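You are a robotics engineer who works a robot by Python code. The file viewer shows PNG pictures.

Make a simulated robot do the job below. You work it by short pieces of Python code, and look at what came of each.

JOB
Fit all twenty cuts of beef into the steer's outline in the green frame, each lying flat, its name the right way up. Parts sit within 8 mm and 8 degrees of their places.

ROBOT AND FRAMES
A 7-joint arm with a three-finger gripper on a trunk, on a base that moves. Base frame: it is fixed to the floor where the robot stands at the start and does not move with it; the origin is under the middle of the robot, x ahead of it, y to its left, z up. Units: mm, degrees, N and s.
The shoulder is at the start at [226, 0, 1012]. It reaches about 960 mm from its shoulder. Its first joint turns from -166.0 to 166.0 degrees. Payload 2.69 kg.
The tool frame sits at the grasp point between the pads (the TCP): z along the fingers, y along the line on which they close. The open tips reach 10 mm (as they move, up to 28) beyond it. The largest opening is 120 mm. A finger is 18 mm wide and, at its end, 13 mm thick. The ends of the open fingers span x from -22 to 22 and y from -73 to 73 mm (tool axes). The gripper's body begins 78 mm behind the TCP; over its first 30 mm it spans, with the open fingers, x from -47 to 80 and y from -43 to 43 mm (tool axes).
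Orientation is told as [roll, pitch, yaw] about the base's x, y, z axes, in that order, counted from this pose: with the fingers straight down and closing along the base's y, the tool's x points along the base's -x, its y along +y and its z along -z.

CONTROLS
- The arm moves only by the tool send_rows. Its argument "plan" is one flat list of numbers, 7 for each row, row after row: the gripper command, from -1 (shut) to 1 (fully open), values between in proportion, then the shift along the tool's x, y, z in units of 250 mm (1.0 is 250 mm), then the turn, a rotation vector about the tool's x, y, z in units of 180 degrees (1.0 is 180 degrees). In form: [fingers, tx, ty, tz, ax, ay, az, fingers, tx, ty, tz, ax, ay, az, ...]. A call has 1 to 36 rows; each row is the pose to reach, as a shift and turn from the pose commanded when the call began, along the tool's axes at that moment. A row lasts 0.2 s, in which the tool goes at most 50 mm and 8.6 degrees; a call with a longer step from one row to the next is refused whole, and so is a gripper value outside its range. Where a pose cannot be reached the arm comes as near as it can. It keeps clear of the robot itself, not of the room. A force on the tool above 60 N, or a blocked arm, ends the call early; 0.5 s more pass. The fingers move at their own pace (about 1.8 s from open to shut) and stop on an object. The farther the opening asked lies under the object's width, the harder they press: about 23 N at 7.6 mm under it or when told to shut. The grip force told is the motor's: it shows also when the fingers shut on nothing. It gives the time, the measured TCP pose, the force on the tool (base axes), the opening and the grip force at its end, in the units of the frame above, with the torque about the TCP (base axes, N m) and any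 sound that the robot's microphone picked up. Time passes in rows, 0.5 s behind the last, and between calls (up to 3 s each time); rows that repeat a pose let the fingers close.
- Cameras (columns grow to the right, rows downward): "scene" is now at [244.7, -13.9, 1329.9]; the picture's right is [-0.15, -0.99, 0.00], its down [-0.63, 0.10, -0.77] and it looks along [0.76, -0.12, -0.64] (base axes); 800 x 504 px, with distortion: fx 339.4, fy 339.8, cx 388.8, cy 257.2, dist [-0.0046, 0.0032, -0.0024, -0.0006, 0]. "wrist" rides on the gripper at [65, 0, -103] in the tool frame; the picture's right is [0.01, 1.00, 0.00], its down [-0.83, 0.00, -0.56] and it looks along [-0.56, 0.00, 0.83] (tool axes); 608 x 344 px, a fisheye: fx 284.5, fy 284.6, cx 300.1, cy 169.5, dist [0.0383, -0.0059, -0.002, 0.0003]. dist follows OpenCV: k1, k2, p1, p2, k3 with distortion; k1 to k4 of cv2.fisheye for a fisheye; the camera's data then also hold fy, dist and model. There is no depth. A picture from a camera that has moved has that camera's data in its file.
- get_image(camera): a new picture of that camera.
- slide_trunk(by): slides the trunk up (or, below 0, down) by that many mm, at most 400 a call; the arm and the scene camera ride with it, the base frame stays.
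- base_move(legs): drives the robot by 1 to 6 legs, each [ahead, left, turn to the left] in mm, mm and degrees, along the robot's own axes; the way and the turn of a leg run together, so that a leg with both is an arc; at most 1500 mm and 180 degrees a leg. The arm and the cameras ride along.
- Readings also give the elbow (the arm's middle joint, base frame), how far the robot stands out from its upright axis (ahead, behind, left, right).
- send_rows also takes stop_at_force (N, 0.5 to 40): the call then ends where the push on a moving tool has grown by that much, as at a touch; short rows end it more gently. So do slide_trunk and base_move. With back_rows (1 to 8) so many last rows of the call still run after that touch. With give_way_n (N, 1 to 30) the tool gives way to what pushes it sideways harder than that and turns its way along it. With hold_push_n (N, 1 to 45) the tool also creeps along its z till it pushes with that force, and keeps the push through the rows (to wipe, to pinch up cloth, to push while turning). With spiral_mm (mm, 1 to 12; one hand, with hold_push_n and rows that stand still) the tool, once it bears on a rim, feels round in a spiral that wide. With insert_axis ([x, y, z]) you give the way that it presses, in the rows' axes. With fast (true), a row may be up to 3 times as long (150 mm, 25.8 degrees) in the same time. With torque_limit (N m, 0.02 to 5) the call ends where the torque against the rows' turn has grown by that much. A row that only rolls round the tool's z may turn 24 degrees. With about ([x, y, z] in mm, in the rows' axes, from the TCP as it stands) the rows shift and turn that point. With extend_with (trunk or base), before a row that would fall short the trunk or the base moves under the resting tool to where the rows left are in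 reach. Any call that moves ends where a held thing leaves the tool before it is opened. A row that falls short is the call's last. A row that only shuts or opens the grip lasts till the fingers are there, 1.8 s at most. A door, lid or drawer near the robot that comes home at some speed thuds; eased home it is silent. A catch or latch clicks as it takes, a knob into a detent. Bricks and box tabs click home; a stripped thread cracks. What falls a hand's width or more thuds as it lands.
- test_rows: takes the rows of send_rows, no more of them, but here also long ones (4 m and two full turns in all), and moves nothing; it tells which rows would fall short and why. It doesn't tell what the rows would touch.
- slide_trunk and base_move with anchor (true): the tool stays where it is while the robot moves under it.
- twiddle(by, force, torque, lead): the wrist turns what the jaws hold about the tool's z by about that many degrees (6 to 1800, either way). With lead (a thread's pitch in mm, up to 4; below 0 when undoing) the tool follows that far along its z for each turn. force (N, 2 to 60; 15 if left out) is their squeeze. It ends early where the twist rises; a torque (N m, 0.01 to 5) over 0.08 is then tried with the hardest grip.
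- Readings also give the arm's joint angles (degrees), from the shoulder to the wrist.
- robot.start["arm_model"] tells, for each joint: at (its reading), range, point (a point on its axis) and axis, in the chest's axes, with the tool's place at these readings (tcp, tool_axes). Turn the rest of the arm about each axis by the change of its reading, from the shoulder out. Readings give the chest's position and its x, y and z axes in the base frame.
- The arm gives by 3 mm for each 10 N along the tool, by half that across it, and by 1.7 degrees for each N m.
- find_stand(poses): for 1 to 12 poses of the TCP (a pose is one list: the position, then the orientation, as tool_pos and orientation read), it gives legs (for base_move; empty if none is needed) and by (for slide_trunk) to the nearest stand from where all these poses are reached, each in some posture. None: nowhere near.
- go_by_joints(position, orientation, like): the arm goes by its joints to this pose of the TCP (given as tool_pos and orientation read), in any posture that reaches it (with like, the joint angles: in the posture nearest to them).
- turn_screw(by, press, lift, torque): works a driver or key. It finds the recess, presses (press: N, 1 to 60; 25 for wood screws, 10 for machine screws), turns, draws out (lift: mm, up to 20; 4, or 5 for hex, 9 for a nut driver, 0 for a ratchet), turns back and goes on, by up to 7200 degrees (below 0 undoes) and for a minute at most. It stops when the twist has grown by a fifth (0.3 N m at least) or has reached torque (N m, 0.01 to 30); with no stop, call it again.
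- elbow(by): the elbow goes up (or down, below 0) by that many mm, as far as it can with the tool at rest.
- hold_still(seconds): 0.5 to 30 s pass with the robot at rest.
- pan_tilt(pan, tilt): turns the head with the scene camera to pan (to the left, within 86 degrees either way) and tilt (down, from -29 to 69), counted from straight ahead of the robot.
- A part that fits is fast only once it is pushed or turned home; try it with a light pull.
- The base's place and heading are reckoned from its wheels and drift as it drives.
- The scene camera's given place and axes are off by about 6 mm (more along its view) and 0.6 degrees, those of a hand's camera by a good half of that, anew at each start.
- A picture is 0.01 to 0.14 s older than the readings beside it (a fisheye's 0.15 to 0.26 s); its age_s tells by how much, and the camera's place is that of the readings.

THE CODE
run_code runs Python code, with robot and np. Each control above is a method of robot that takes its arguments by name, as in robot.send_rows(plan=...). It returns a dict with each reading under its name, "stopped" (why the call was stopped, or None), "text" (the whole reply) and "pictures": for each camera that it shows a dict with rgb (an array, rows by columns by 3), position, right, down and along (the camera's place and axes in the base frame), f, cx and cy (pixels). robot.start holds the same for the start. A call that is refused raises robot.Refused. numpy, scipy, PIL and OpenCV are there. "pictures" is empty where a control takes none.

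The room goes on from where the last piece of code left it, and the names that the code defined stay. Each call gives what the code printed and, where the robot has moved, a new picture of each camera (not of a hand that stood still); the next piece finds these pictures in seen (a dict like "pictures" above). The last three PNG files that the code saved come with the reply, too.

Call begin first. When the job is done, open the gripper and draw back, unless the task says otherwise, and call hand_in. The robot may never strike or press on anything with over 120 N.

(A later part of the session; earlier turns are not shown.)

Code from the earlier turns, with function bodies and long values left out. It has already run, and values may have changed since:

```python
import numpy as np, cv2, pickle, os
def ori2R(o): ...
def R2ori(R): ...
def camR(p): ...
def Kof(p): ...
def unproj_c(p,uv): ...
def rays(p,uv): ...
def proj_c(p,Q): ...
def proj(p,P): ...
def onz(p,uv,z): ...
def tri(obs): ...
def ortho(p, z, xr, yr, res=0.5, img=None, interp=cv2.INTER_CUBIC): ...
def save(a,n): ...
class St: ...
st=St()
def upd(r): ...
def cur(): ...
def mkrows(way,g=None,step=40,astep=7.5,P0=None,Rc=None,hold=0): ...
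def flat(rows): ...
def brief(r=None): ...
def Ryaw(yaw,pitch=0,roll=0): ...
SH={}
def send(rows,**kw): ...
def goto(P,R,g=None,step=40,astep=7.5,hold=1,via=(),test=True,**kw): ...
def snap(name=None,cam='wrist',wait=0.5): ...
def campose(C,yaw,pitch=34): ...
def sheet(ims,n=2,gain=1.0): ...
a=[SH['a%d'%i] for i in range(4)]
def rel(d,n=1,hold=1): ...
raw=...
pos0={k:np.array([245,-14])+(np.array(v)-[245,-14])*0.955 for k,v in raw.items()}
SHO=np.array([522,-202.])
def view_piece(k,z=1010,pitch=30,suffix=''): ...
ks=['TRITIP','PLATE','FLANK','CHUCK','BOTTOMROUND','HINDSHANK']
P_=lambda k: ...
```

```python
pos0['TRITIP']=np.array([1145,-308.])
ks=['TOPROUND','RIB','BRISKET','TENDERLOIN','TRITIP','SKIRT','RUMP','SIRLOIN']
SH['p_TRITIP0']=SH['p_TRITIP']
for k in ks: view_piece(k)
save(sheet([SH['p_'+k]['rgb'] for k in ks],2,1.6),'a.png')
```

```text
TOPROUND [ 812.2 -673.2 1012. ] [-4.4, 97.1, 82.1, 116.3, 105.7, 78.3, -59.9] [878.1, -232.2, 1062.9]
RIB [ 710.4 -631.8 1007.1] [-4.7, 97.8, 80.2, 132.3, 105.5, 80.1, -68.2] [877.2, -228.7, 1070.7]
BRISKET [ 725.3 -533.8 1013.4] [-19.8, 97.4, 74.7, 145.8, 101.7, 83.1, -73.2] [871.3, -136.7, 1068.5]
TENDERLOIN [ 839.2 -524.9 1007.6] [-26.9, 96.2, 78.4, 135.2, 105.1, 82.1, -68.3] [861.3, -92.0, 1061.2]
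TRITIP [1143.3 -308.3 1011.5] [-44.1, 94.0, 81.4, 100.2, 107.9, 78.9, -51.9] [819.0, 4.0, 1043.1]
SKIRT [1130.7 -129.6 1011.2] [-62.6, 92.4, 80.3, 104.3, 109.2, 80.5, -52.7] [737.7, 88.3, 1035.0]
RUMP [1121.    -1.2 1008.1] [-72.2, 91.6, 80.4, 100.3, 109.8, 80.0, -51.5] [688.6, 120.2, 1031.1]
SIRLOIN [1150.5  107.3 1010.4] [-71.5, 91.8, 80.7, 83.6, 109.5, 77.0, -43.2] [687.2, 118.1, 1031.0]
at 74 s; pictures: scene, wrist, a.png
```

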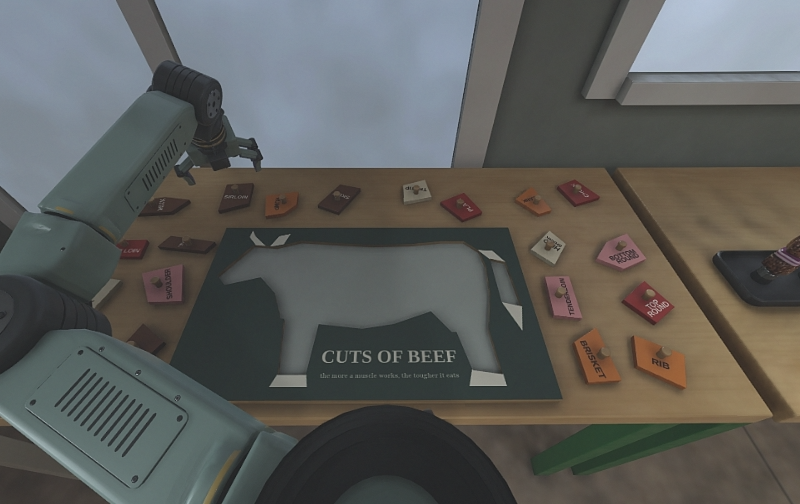

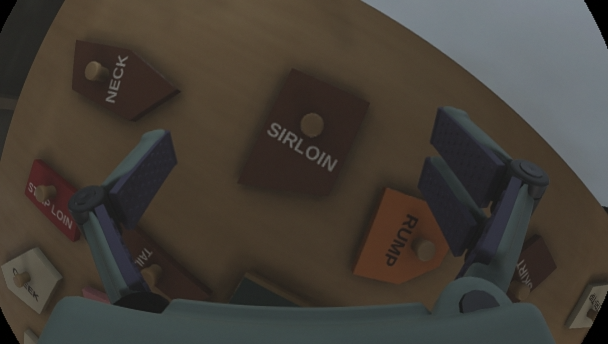

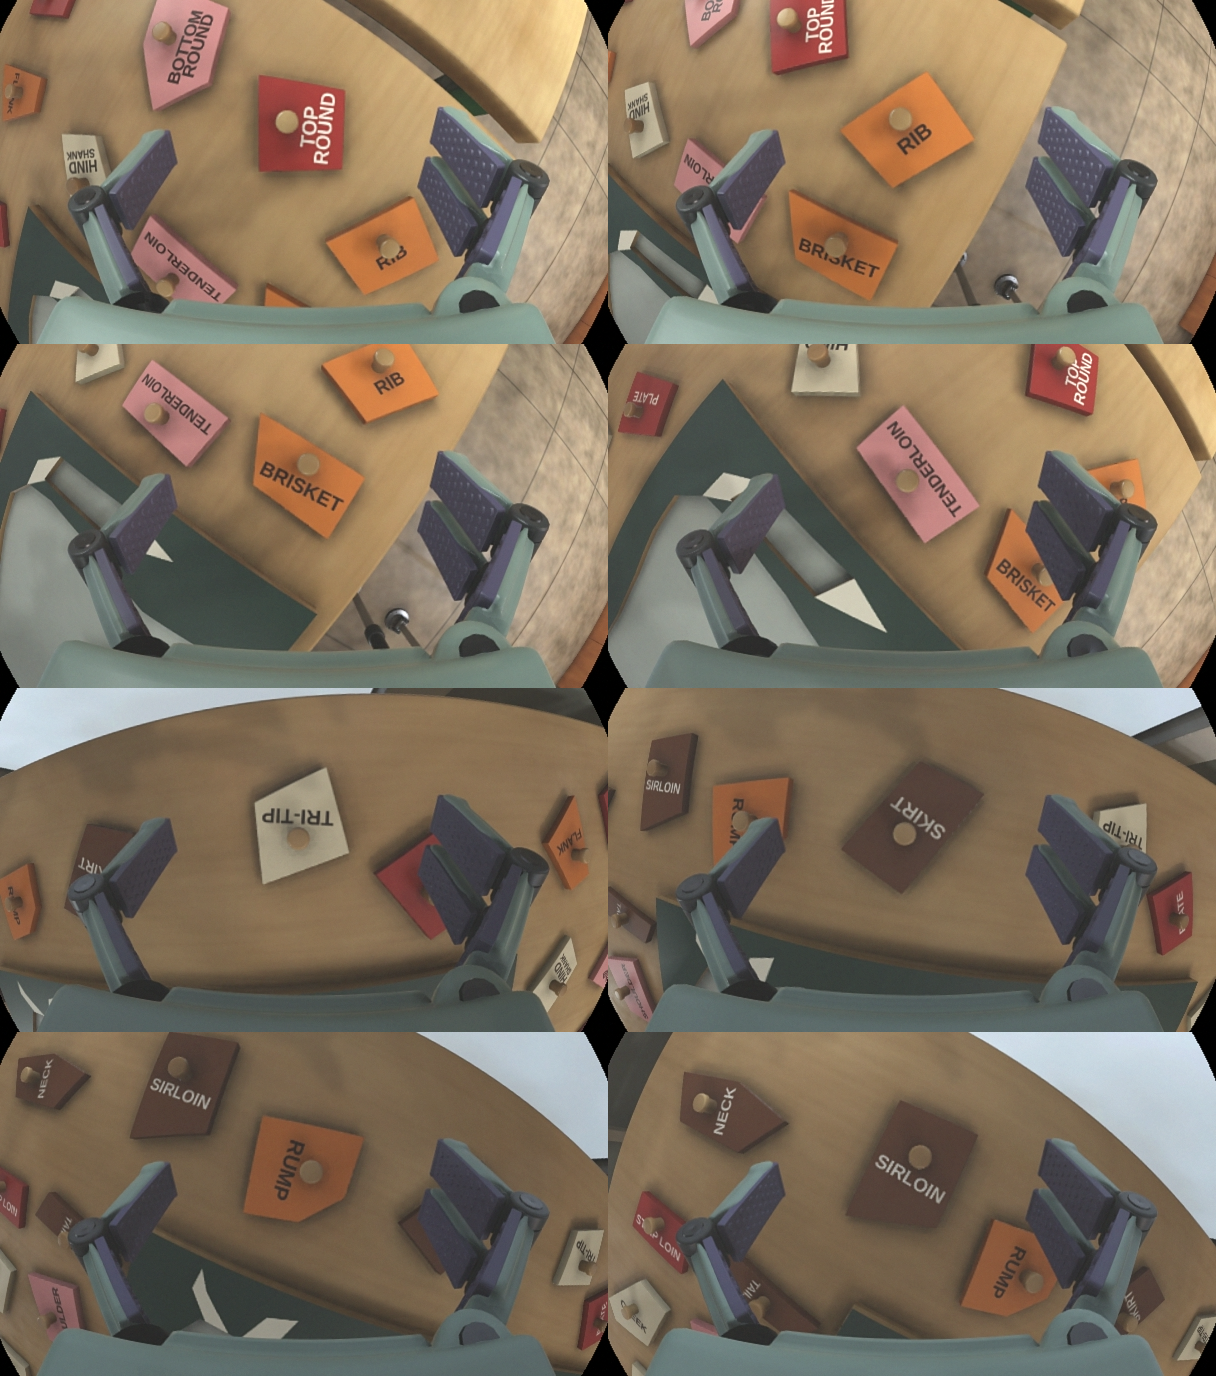

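```python
ks=['NECK','STRIP','OXTAIL','SHOULDER','CHEEK','SHORTRIB','FORESHANK']
for k in ks: view_piece(k)
save(sheet([SH['p_'+k]['rgb'] for k in ks],2,1.6),'a.png')
```

```text
NECK [1128.   274.8 1011.2] [-72.8, 92.2, 80.5, 62.1, 108.2, 73.7, -31.5] [683.6, 117.8, 1037.0]
STRIP [1005.8  292.4 1006.8] [-92.0, 92.2, 80.3, 86.0, 109.2, 78.3, -44.6] [565.7, 155.4, 1026.4]
OXTAIL [1013.4  171.2 1012.1] [-92.4, 92.8, 79.6, 103.1, 108.4, 81.0, -52.1] [566.6, 156.3, 1030.6]
SHOULDER [ 911.1  187.2 1011. ] [-107.0, 91.9, 78.0, 116.8, 108.4, 83.8, -58.7] [475.9, 156.2, 1026.2]
CHEEK [ 899.4  302.3 1008.1] [-107.1, 91.8, 79.4, 101.0, 109.7, 81.0, -51.4] [474.1, 155.7, 1025.2]
SHORTRIB [ 757.6  287.8 1007.3] [-120.0, 70.7, 64.2, 118.6, 123.0, 103.6, -49.6] [396.1, 124.0, 905.4]
FORESHANK [ 778.2  188.4 1010.7] [-119.1, 72.9, 65.3, 132.4, 116.1, 106.9, -59.2] [401.9, 128.0, 912.7]
at 88 s; pictures: scene, wrist, a.png
```

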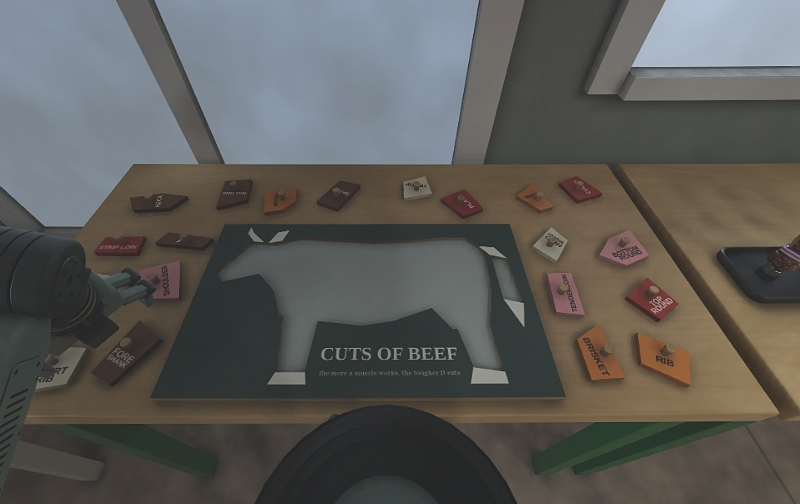

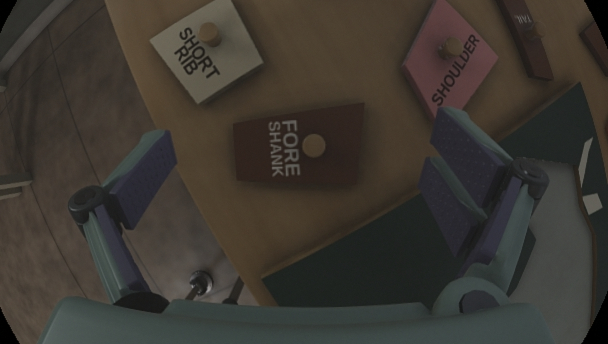

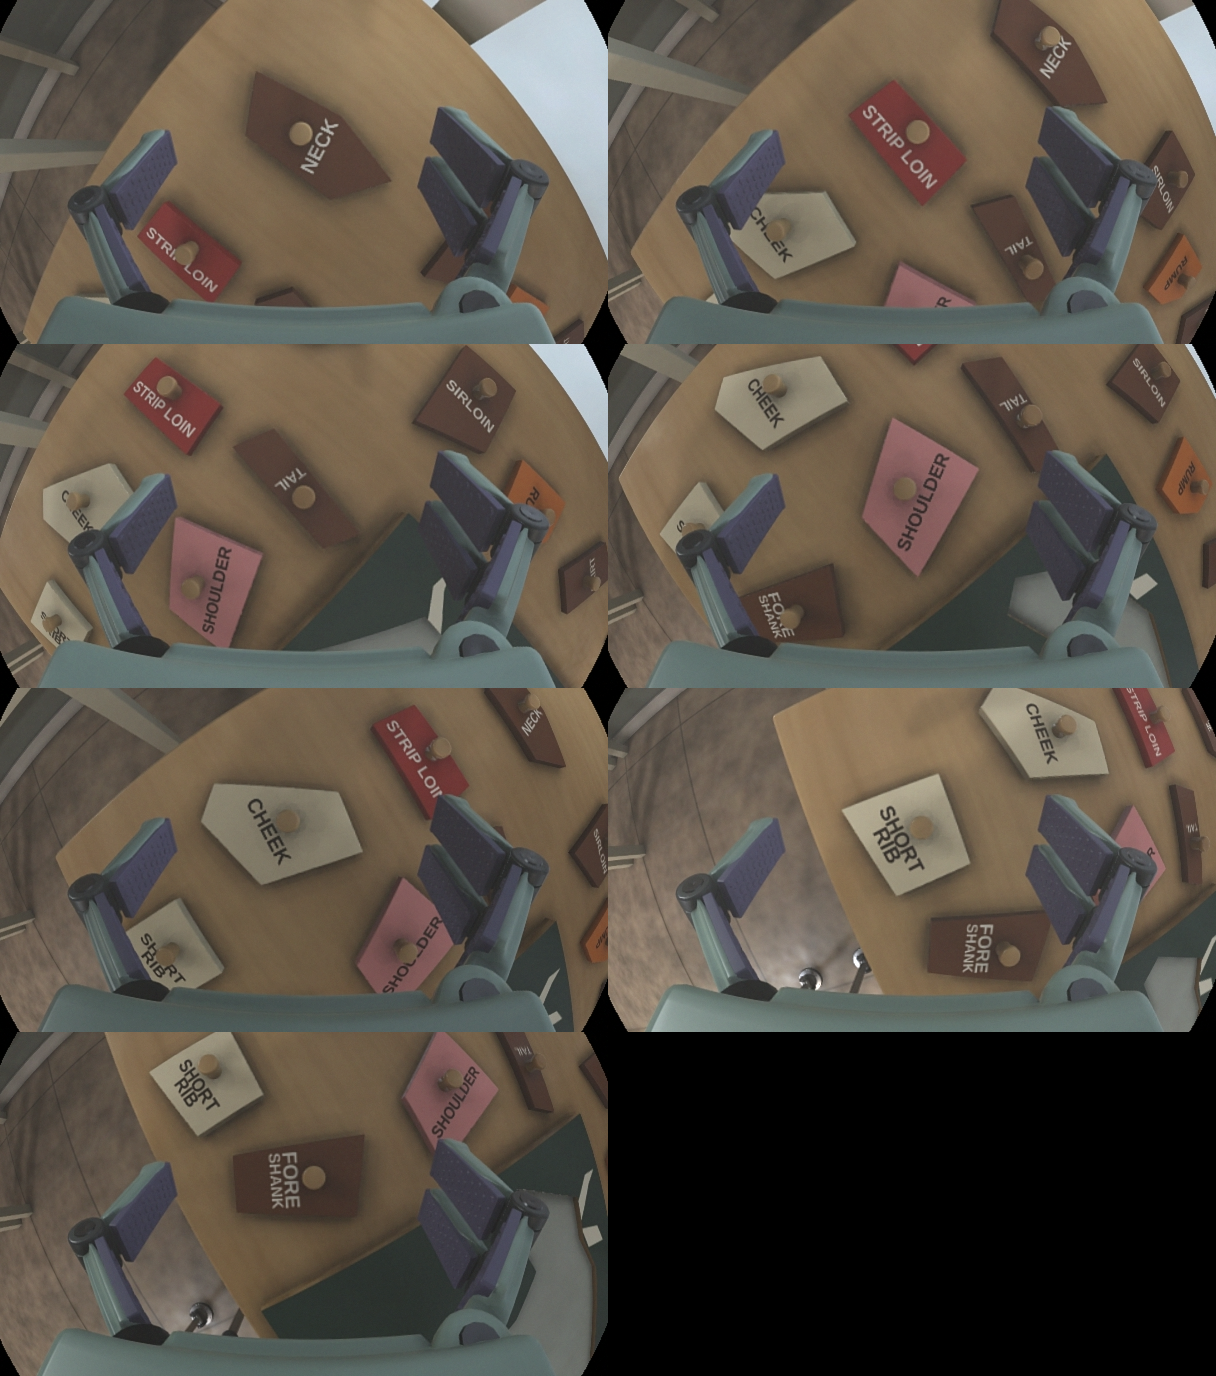

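```python
goto(*campose([950,50,1050],200,30),hold=2); brief()
r=upd(robot.elbow(by=150)); brief(); print(r['chest position'],r['robot x, y, heading'])
views=[((960,30),190),((870,-30),190),((790,-60),176),((960,-110),176),((850,-170),176),((950,-260),176),((850,-300),176),((790,-360),160),((940,-370),160),((880,-440),160)]
for i,(c,yw) in enumerate(views):
    goto(*campose([*c,1010],yw,30),hold=2); p=snap('b%d'%i); print(p['position'],st.last['joint angles'],st.last['elbow'])
save(sheet([SH['b%d'%i]['rgb'] for i in range(len(views))],2,1.6),'a.png')
```

```text
t 89.6 pos [946.9, 43.2, 930.6] ori [-0.1, 29.8, -160.3] F [-0.1, -0.3, 0.7] w 120.1 gf 0.0 q [-96.7, 88.9, 67.3, 124.4, 101.2, 90.3, -49.0] elb [537.3, 158.8, 1009.2] stop None
t 90.8 pos [946.7, 43.4, 930.2] ori [-0.1, 30.1, -160.2] F [0.7, 0.8, -0.4] w 120.1 gf 0.2 q [-103.6, 110.1, 78.1, 124.5, 89.9, 68.0, -51.3] elb [500.6, 136.0, 1132.4] stop None
[421.8, -195.7, 1003.1] [296.8, -187.9, -4.1]
[ 960.2   31.7 1011.3] [-102.3, 105.2, 82.7, 125.4, 93.0, 63.6, -42.6] [503.5, 145.4, 1100.0]
[ 868.6  -28.4 1012.3] [-113.8, 106.6, 75.6, 144.1, 91.7, 64.4, -51.6] [438.8, 132.3, 1113.7]
Traceback (most recent call last):
  File "code14", line 5, in <module>
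    goto(*campose([*c,1010],yw,30),hold=2); p=snap('b%d'%i); print(p['position'],st.last['joint angles'],st.last['elbow'])
    ~~~~^^^^^^^^^^^^^^^^^^^^^^^^^^^^^^^^^^
RuntimeError: would fall short: row 1, 2, 3, 4, 5 (row 1: joint 4 at its end (1 is at the shoulder); short by 8.0 mm and 1.0 degrees; the last pose is in reach with the trunk moved by -100.0 mm; with extend_with the robot looks for a place from which the rows are in reach)
at 94 s; pictures: scene, wrist
```

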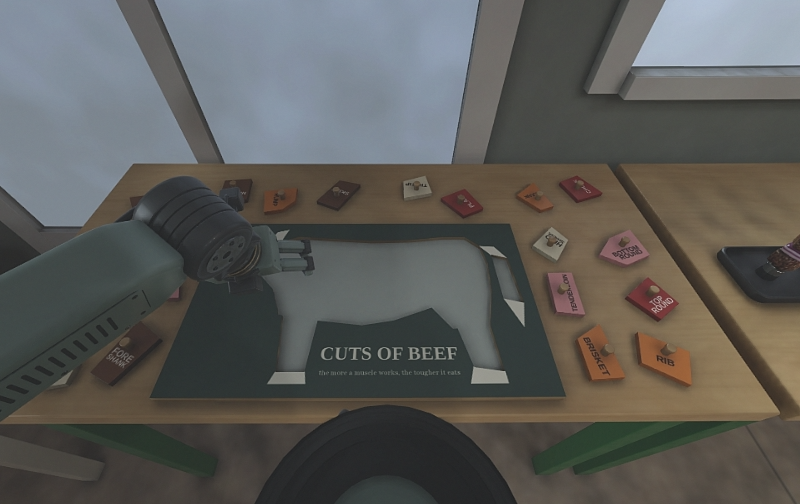

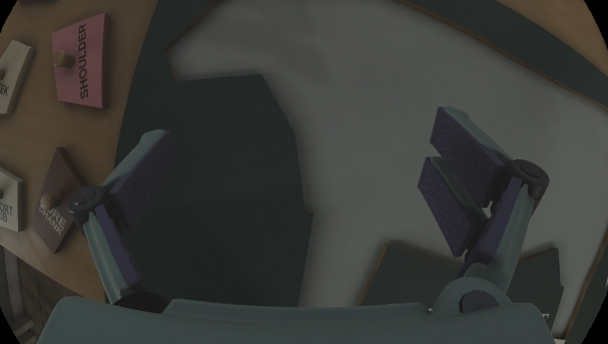

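```python
views=[((880,-60),176,5),((960,-110),176,30),((900,-170),176,5),((970,-260),176,30),((900,-300),176,5),((870,-380),176,5),((940,-370),160,30),((900,-440),150,25)]
for i,(c,yw,pt) in enumerate(views):
    try: goto(*campose([*c,1000 if pt<10 else 1010],yw,pt),hold=2)
    except RuntimeError as e: print(i,e); continue
    p=snap('b%d'%(i+2)); print(p['position'],st.last['joint angles'],st.last['elbow'])
save(sheet([SH['b%d'%i]['rgb'] for i in range(10) if 'b%d'%i in SH],2,1.8),'a.png')
```

```text
[ 879.3  -60.3 1001.6] [-103.6, 109.1, 74.4, 135.0, 68.7, 83.1, -33.7] [500.4, 136.6, 1131.3]
[ 958.2 -106.6 1006.9] [-92.1, 105.8, 80.5, 134.7, 94.3, 64.4, -48.7] [565.3, 142.3, 1106.9]
[ 900.8 -172.4 1002.9] [-83.8, 108.6, 72.5, 136.9, 68.9, 85.0, -55.6] [613.6, 125.4, 1126.2]
[ 968.7 -259.3 1012.7] [-65.9, 106.9, 79.8, 135.0, 100.0, 75.2, -75.1] [710.2, 85.1, 1111.2]
[ 900.2 -297.4 1003.3] [-59.7, 109.8, 74.0, 134.9, 69.9, 86.0, -77.5] [739.4, 55.0, 1134.5]
[ 869.2 -379.7  997.3] [-42.8, 108.8, 75.1, 133.9, 71.3, 87.7, -93.1] [803.3, -14.1, 1127.0]
[ 937.6 -370.8 1008.2] [-51.2, 104.5, 79.4, 135.1, 100.6, 76.9, -72.8] [782.5, 30.1, 1097.8]
[ 899.5 -441.9 1010.1] [-40.5, 106.1, 78.4, 133.6, 94.2, 78.3, -71.3] [820.8, -25.1, 1109.9]
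at 108 s; pictures: scene, wrist, a.png
```

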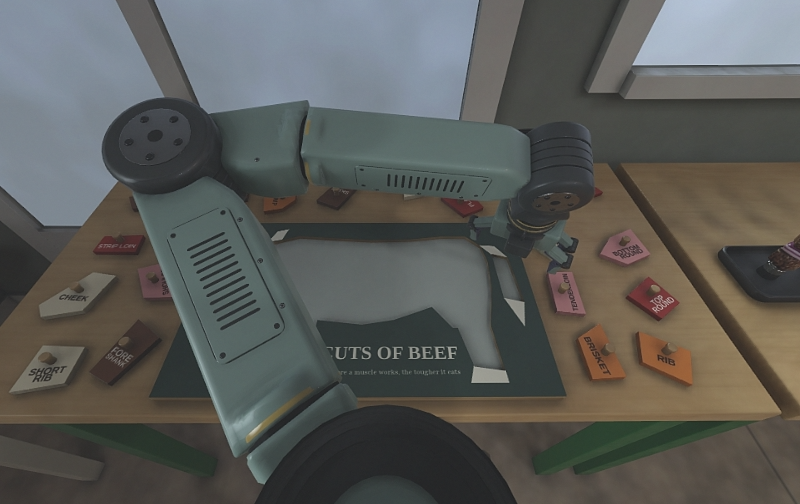

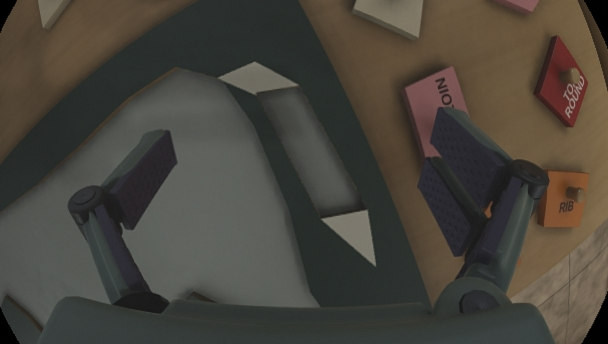

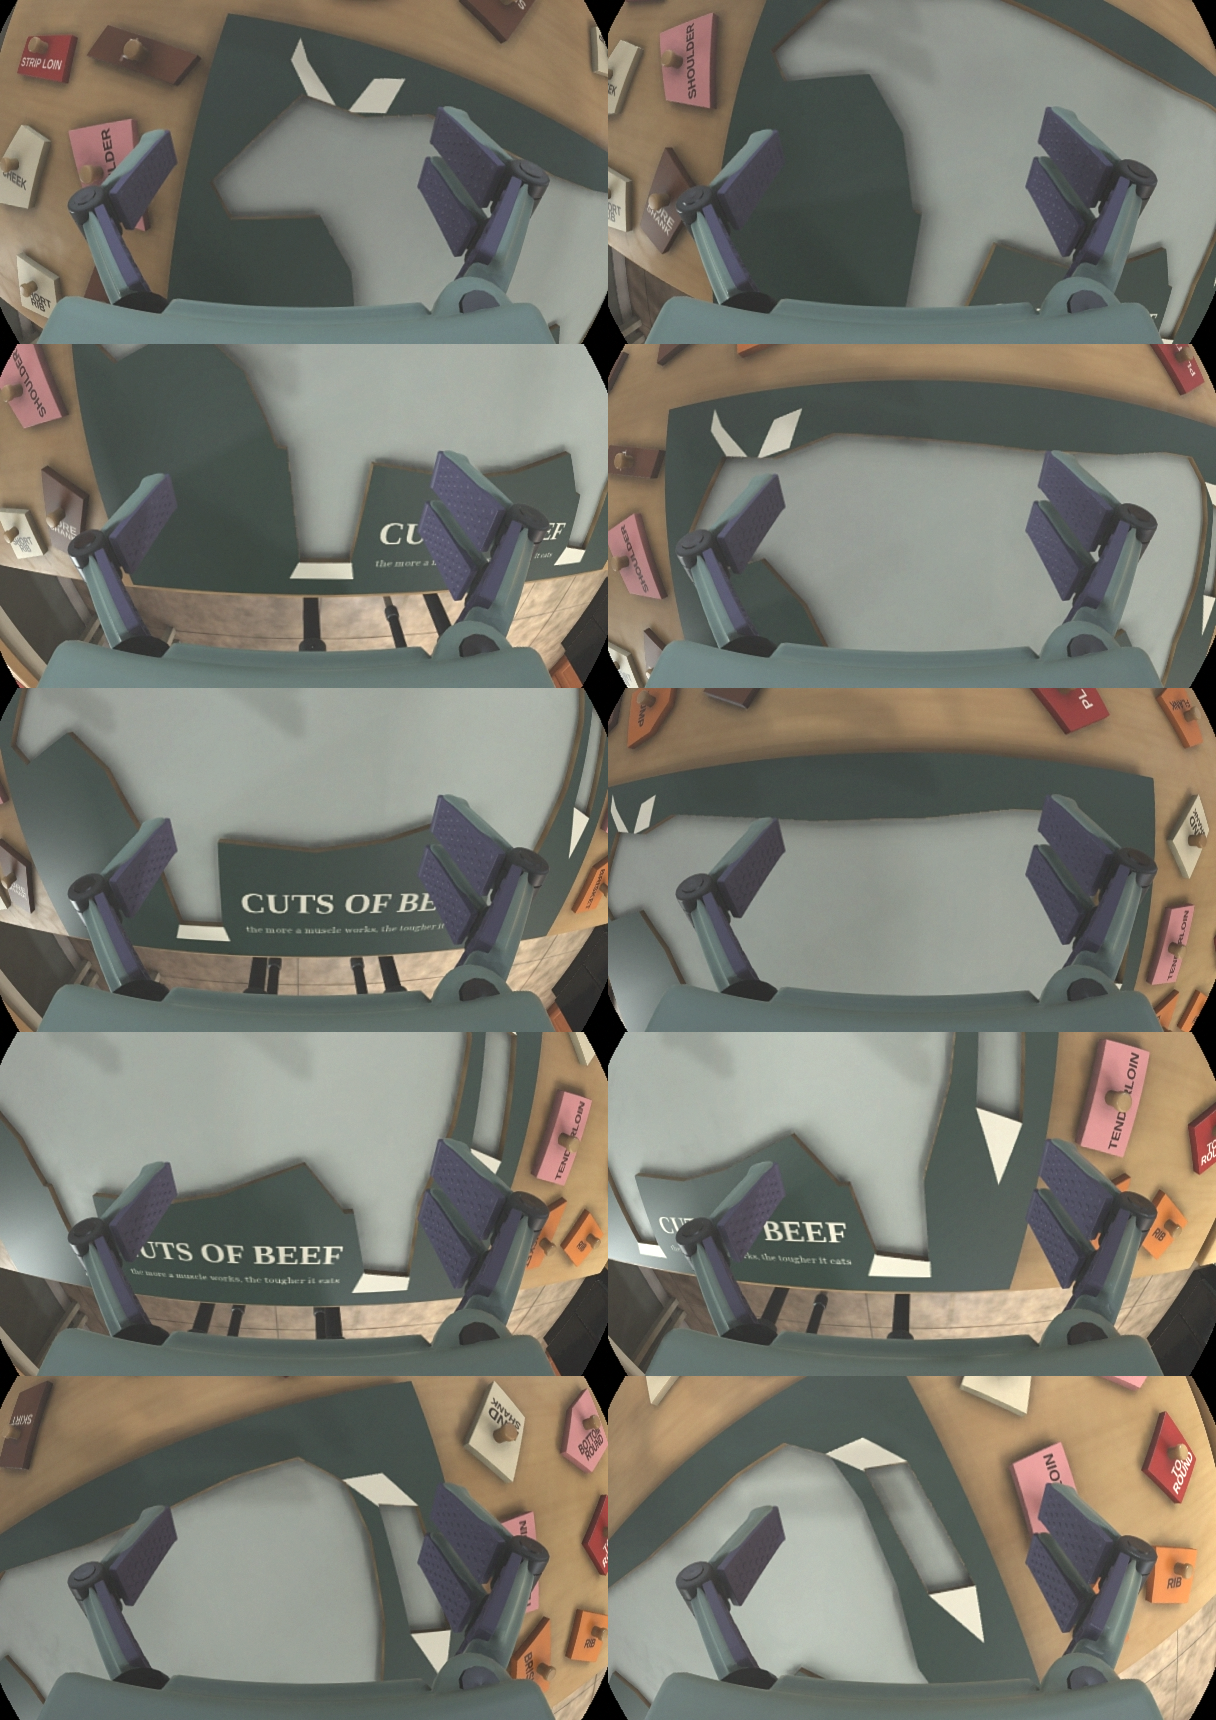

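```python
views=[((850,-380,900),130),((850,-380,900),85),((860,-370,900),30),((880,-330,930),0),((900,-200,930),0),((900,-50,900),20),((880,-30,900),60),((860,-60,900),100),((860,-80,930),150),((860,-80,900),220),((850,-60,900),265),((850,-200,950),240)]
for i,(c,yw) in enumerate(views):
    try: goto(c,Ryaw(yw),hold=2)
    except RuntimeError as e: print(i,e); continue
    p=snap('c%d'%i); print(p['tool_pos'],p['ori'],st.last['joint angles'],st.last['elbow'])
save(sheet([SH['c%d'%i]['rgb'] for i in range(12) if 'c%d'%i in SH],3,1.8),'a.png')
```

```text
[ 849.2 -376.7  899.1] [ 1.000e-01 -3.000e-01  1.295e+02] [-41.3, 105.4, 75.7, 124.8, 68.9, 92.6, -39.2] [816.0, -19.3, 1107.3]
[ 851.8 -380.9  900. ] [-0.1  0.2 85.3] [-39.5, 100.0, 73.0, 124.5, 72.0, 97.7, 3.1] [827.7, -20.7, 1075.0]
[ 858.8 -369.9  901.9] [ 0.3  0.  29.9] [-40.5, 99.1, 72.8, 123.8, 72.5, 99.2, 60.2] [823.9, -15.6, 1069.9]
[ 880.9 -331.2  928.5] [-0.3 -0.3  0.1] [-47.3, 101.9, 70.1, 121.3, 69.4, 99.8, 98.0] [798.0, 16.4, 1088.7]
[ 900.5 -199.6  929.9] [-0.1  0.1  0.1] [-67.8, 103.4, 70.9, 121.7, 68.1, 98.7, 118.2] [702.5, 96.9, 1099.2]
[902.1 -48.  900.4] [ 0.   0.2 19.8] [-86.7, 102.4, 76.4, 117.7, 72.4, 96.1, 122.9] [600.4, 141.4, 1088.7]
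[878.3 -29.  901.7] [ 0.1 -0.2 60. ] [-92.9, 106.3, 77.5, 120.7, 69.9, 92.2, 86.2] [562.0, 144.1, 1114.6]
[859.7 -61.5 897.9] [-1.000e-01  1.000e-01  1.001e+02] [-93.9, 110.3, 77.5, 126.2, 66.4, 87.7, 42.1] [555.5, 135.5, 1136.4]
[859.9 -79.6 929.3] [-3.000e-01 -1.000e-01  1.499e+02] [-91.7, 110.4, 72.2, 125.1, 63.4, 92.0, -11.0] [565.7, 132.3, 1137.9]
[860.4 -80.8 900.7] [ 0.0e+00 -1.0e-01 -1.4e+02] [-91.5, 109.4, 76.3, 126.9, 66.3, 88.7, -81.3] [565.7, 135.4, 1130.4]
[849.8 -59.2 898.5] [  0.   -0.2 -95. ] [-95.3, 108.1, 76.1, 127.7, 67.2, 89.2, -123.2] [544.5, 140.8, 1126.4]
[ 850.9 -200.   950.9] [  -0.2    0.  -120.1] [-75.1, 110.6, 66.9, 128.3, 59.5, 94.3, -122.4] [660.3, 104.8, 1142.1]
at 135 s; pictures: scene, wrist, a.png
```

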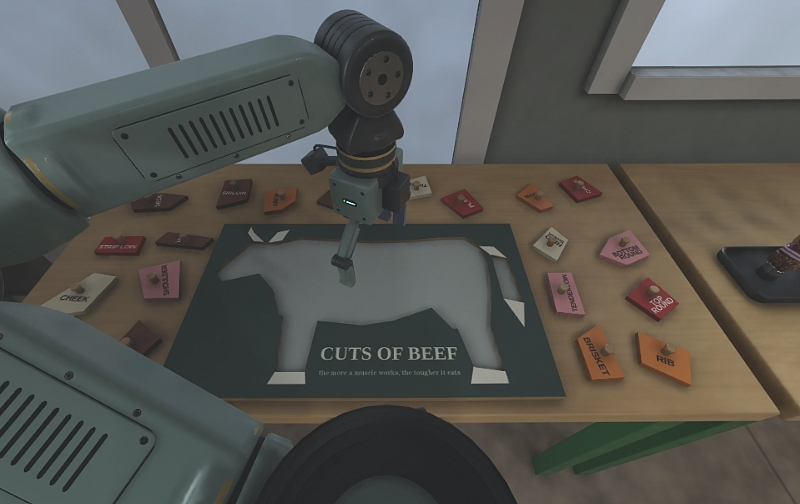

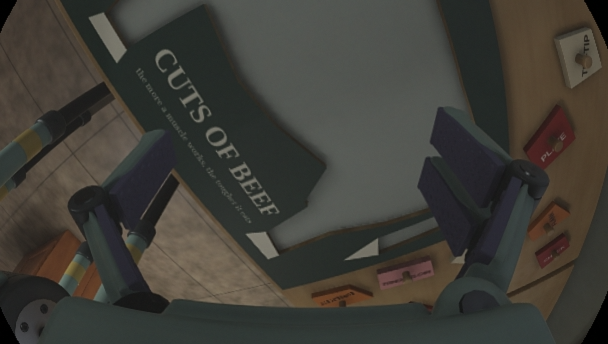

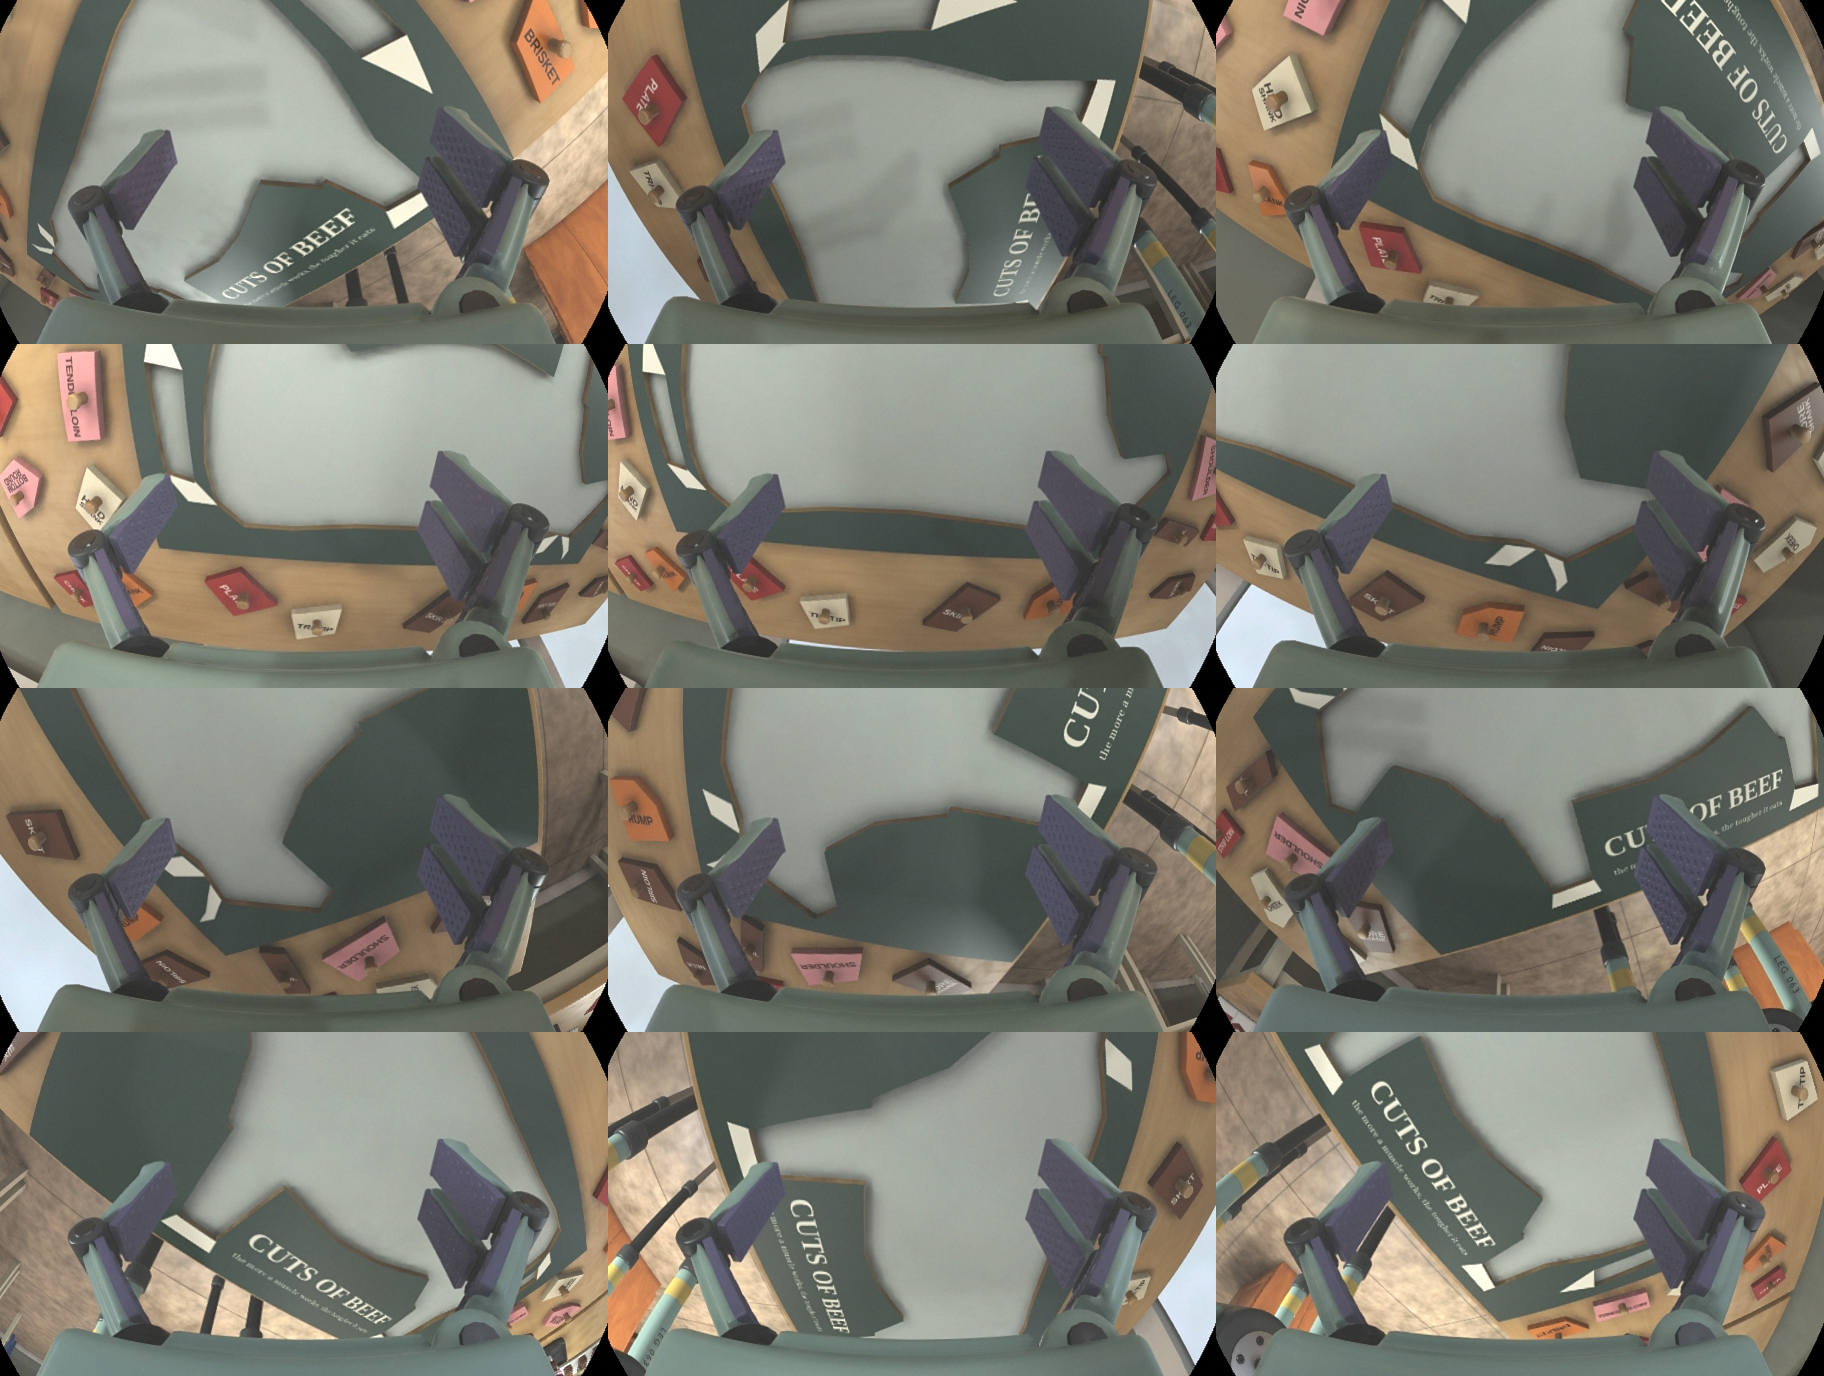

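```python
allw=[k for k in SH if SH[k]['model']=='fisheye']
gm=np.full((344,608),255,np.uint8)
for poly in ([(167,126),(180,160),(140,222),(128,236),(145,285),(170,297),(425,298),(432,305),(440,285),(465,273),(470,250),(455,258),(413,188),(425,155),(434,152),(427,143),(438,103),(460,106),(516,158),(535,158),(552,175),(548,200),(536,210),(512,298),(545,300),(564,344),(34,344),(58,295),(106,296),(76,228),(65,205),(78,186),(98,182),(143,130)],):
    cv2.fillPoly(gm,[np.array(poly)],0)
yy,xx=np.mgrid[:344,:608]
gm[np.hypot(xx-300,yy-169.5)>303]=0
gm=cv2.erode(gm,np.ones((5,5),np.uint8)); GM=gm
def orthoB(p,z,T,ur,vr,res=0.5,img=None,interp=cv2.INTER_CUBIC):
    # T=(x0,y0,ang): board frame u right, v up
    us=np.arange(ur[0],ur[1],res); vs=np.arange(vr[1],vr[0],-res)
    U,V=np.meshgrid(us,vs); c,s_=np.cos(np.radians(T[2])),np.sin(np.radians(T[2]))
    X=T[0]+c*V+s_*U; Y=T[1]+s_*V-c*U
    uv=proj(p,np.stack([X.ravel(),Y.ravel(),np.full(X.size,z)],1)).astype(np.float32).reshape(X.shape+(2,))
    return cv2.remap(p['rgb'] if img is None else img,uv[...,0],uv[...,1],interp)
T0=(860,-206,-3.8)
bk=[k for k in allw if k[0] in 'abc']
st_=[]
for k in bk:
    o=orthoB(SH[k],815,T0,(-320,320),(-200,200),0.4).astype(np.float32); m=orthoB(SH[k],815,T0,(-320,320),(-200,200),0.4,GM,cv2.INTER_NEAREST)
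    o[m==0]=np.nan; st_.append(o)
import warnings; warnings.simplefilter('ignore')
mos=np.nan_to_num(np.nanmedian(np.array(st_),0))
save(mos*1.8,'a.png')
save(SH['b2']['rgb']*(0.5+1.3*(GM[...,None]>0)),'b.png')
```

```text
at 135 s; pictures: a.png, b.png
```

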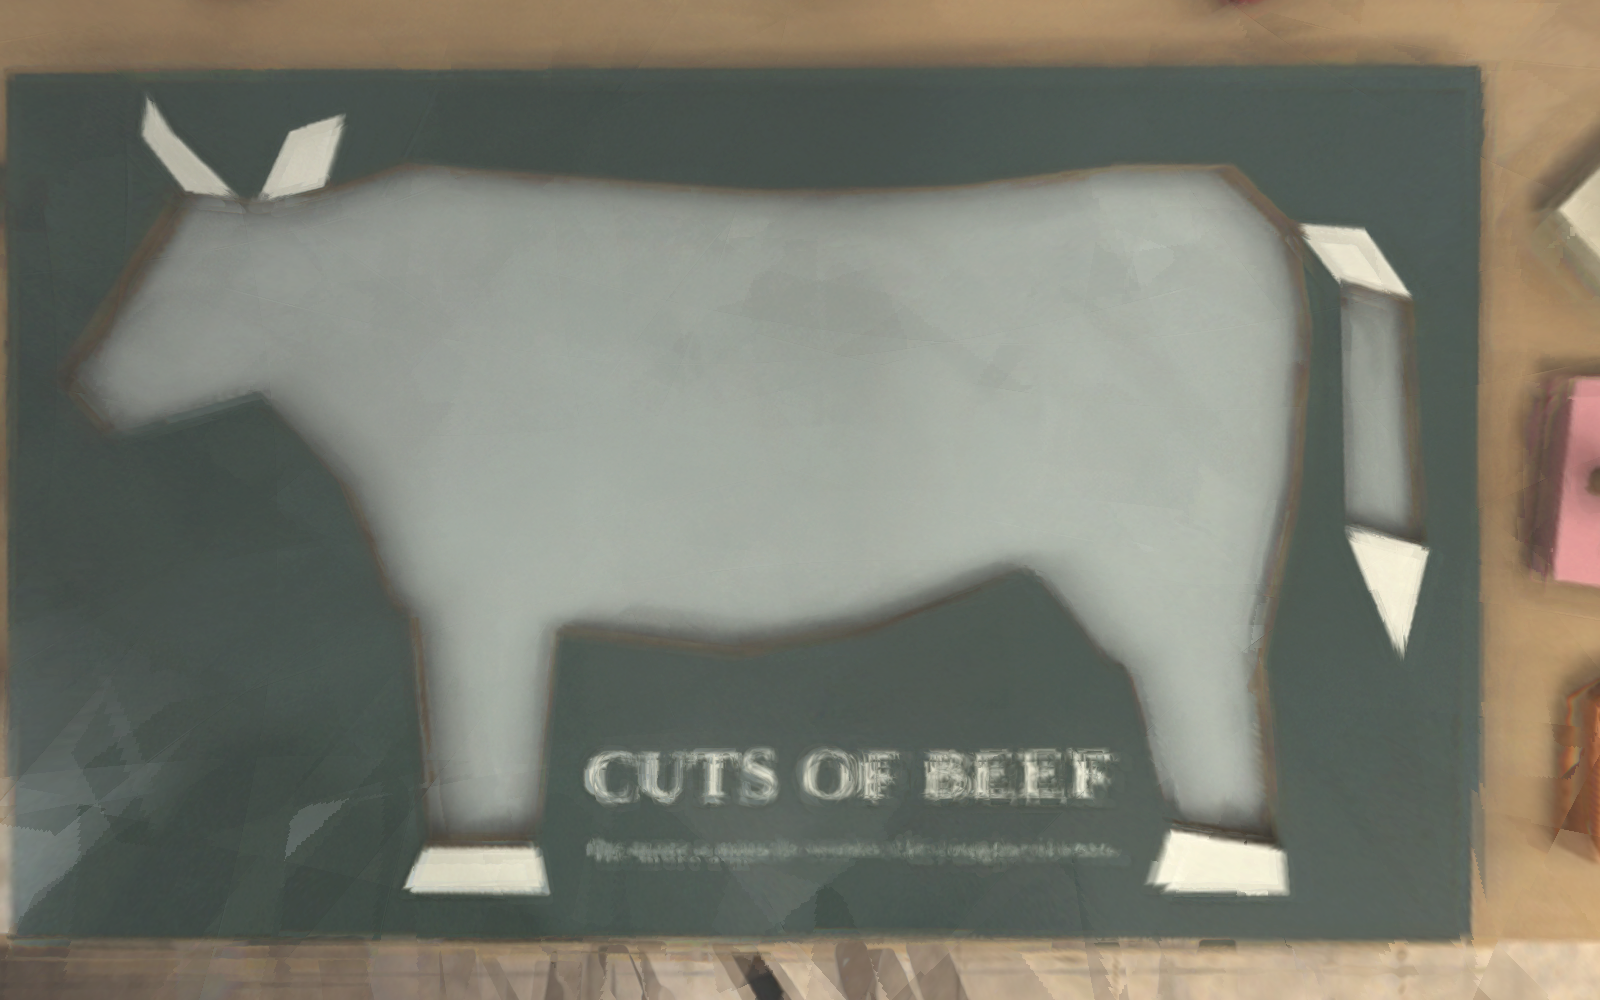

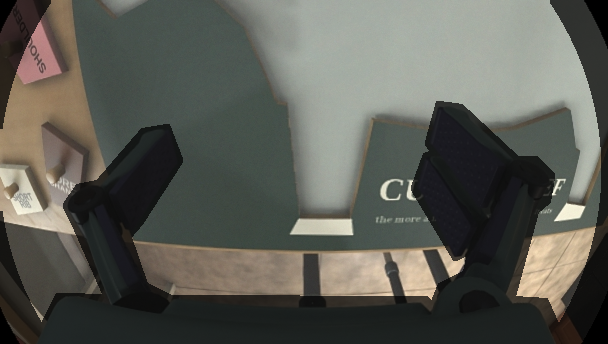

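```python
names=list(raw)
ZP=808
def seg_piece(p,c,z=ZP,half=70,res=0.4):
    o=ortho(p,z,(c[0]-half,c[0]+half),(c[1]-half,c[1]+half),res).astype(np.float32)
    ob=cv2.GaussianBlur(o,(0,0),1.0)+2
    f=np.dstack([np.log(ob[...,0]/ob[...,1]),np.log(ob[...,2]/ob[...,1]),0.12*np.log(ob.sum(2))])
    n=o.shape[0]; yy,xx=np.mgrid[:n,:n]; rr=np.hypot(xx-n/2,yy-n/2)*res
    tab=np.median(f[(rr>55)&(rr<70)],0)
    inn=f[(rr<22)]; d=np.linalg.norm(inn-tab,axis=1); pc=np.median(inn[d>np.percentile(d,35)],0)
    m=(np.linalg.norm(f-pc,axis=2)<0.5*np.linalg.norm(tab-pc)).astype(np.uint8)
    m=cv2.morphologyEx(m,cv2.MORPH_OPEN,np.ones((3,3)))
    m=cv2.morphologyEx(m,cv2.MORPH_CLOSE,np.ones((15,15)))
    nl,lab=cv2.connectedComponents(m); l=np.bincount(lab[(rr<20)&(m>0)]).argmax()
    cs,_=cv2.findContours((lab==l).astype(np.uint8),cv2.RETR_EXTERNAL,cv2.CHAIN_APPROX_NONE)
    h=cv2.convexHull(max(cs,key=len)); ap=cv2.approxPolyDP(h,4.0,True)[:,0]
    return o,ap
ims=[];poly0={}
for k in names:
    c=pos0[k]; o,ap=seg_piece(SH['p_'+k],c)
    poly0[k]=np.stack([c[0]+70-ap[:,1]*0.4,c[1]+70-ap[:,0]*0.4],1)
    o=np.clip(o*(130/np.median(o[...,0])),0,255).astype(np.uint8).copy()
    for i,a in enumerate(ap): cv2.circle(o,tuple(int(v) for v in a),3,(0,255,255),1); cv2.putText(o,str(i),(int(a[0])+4,int(a[1])-4),0,0.4,(0,255,255))
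    ims.append(o[:350,:350])
save(sheet(ims,5),'a.png')
```

```text
at 135 s; pictures: a.png
```

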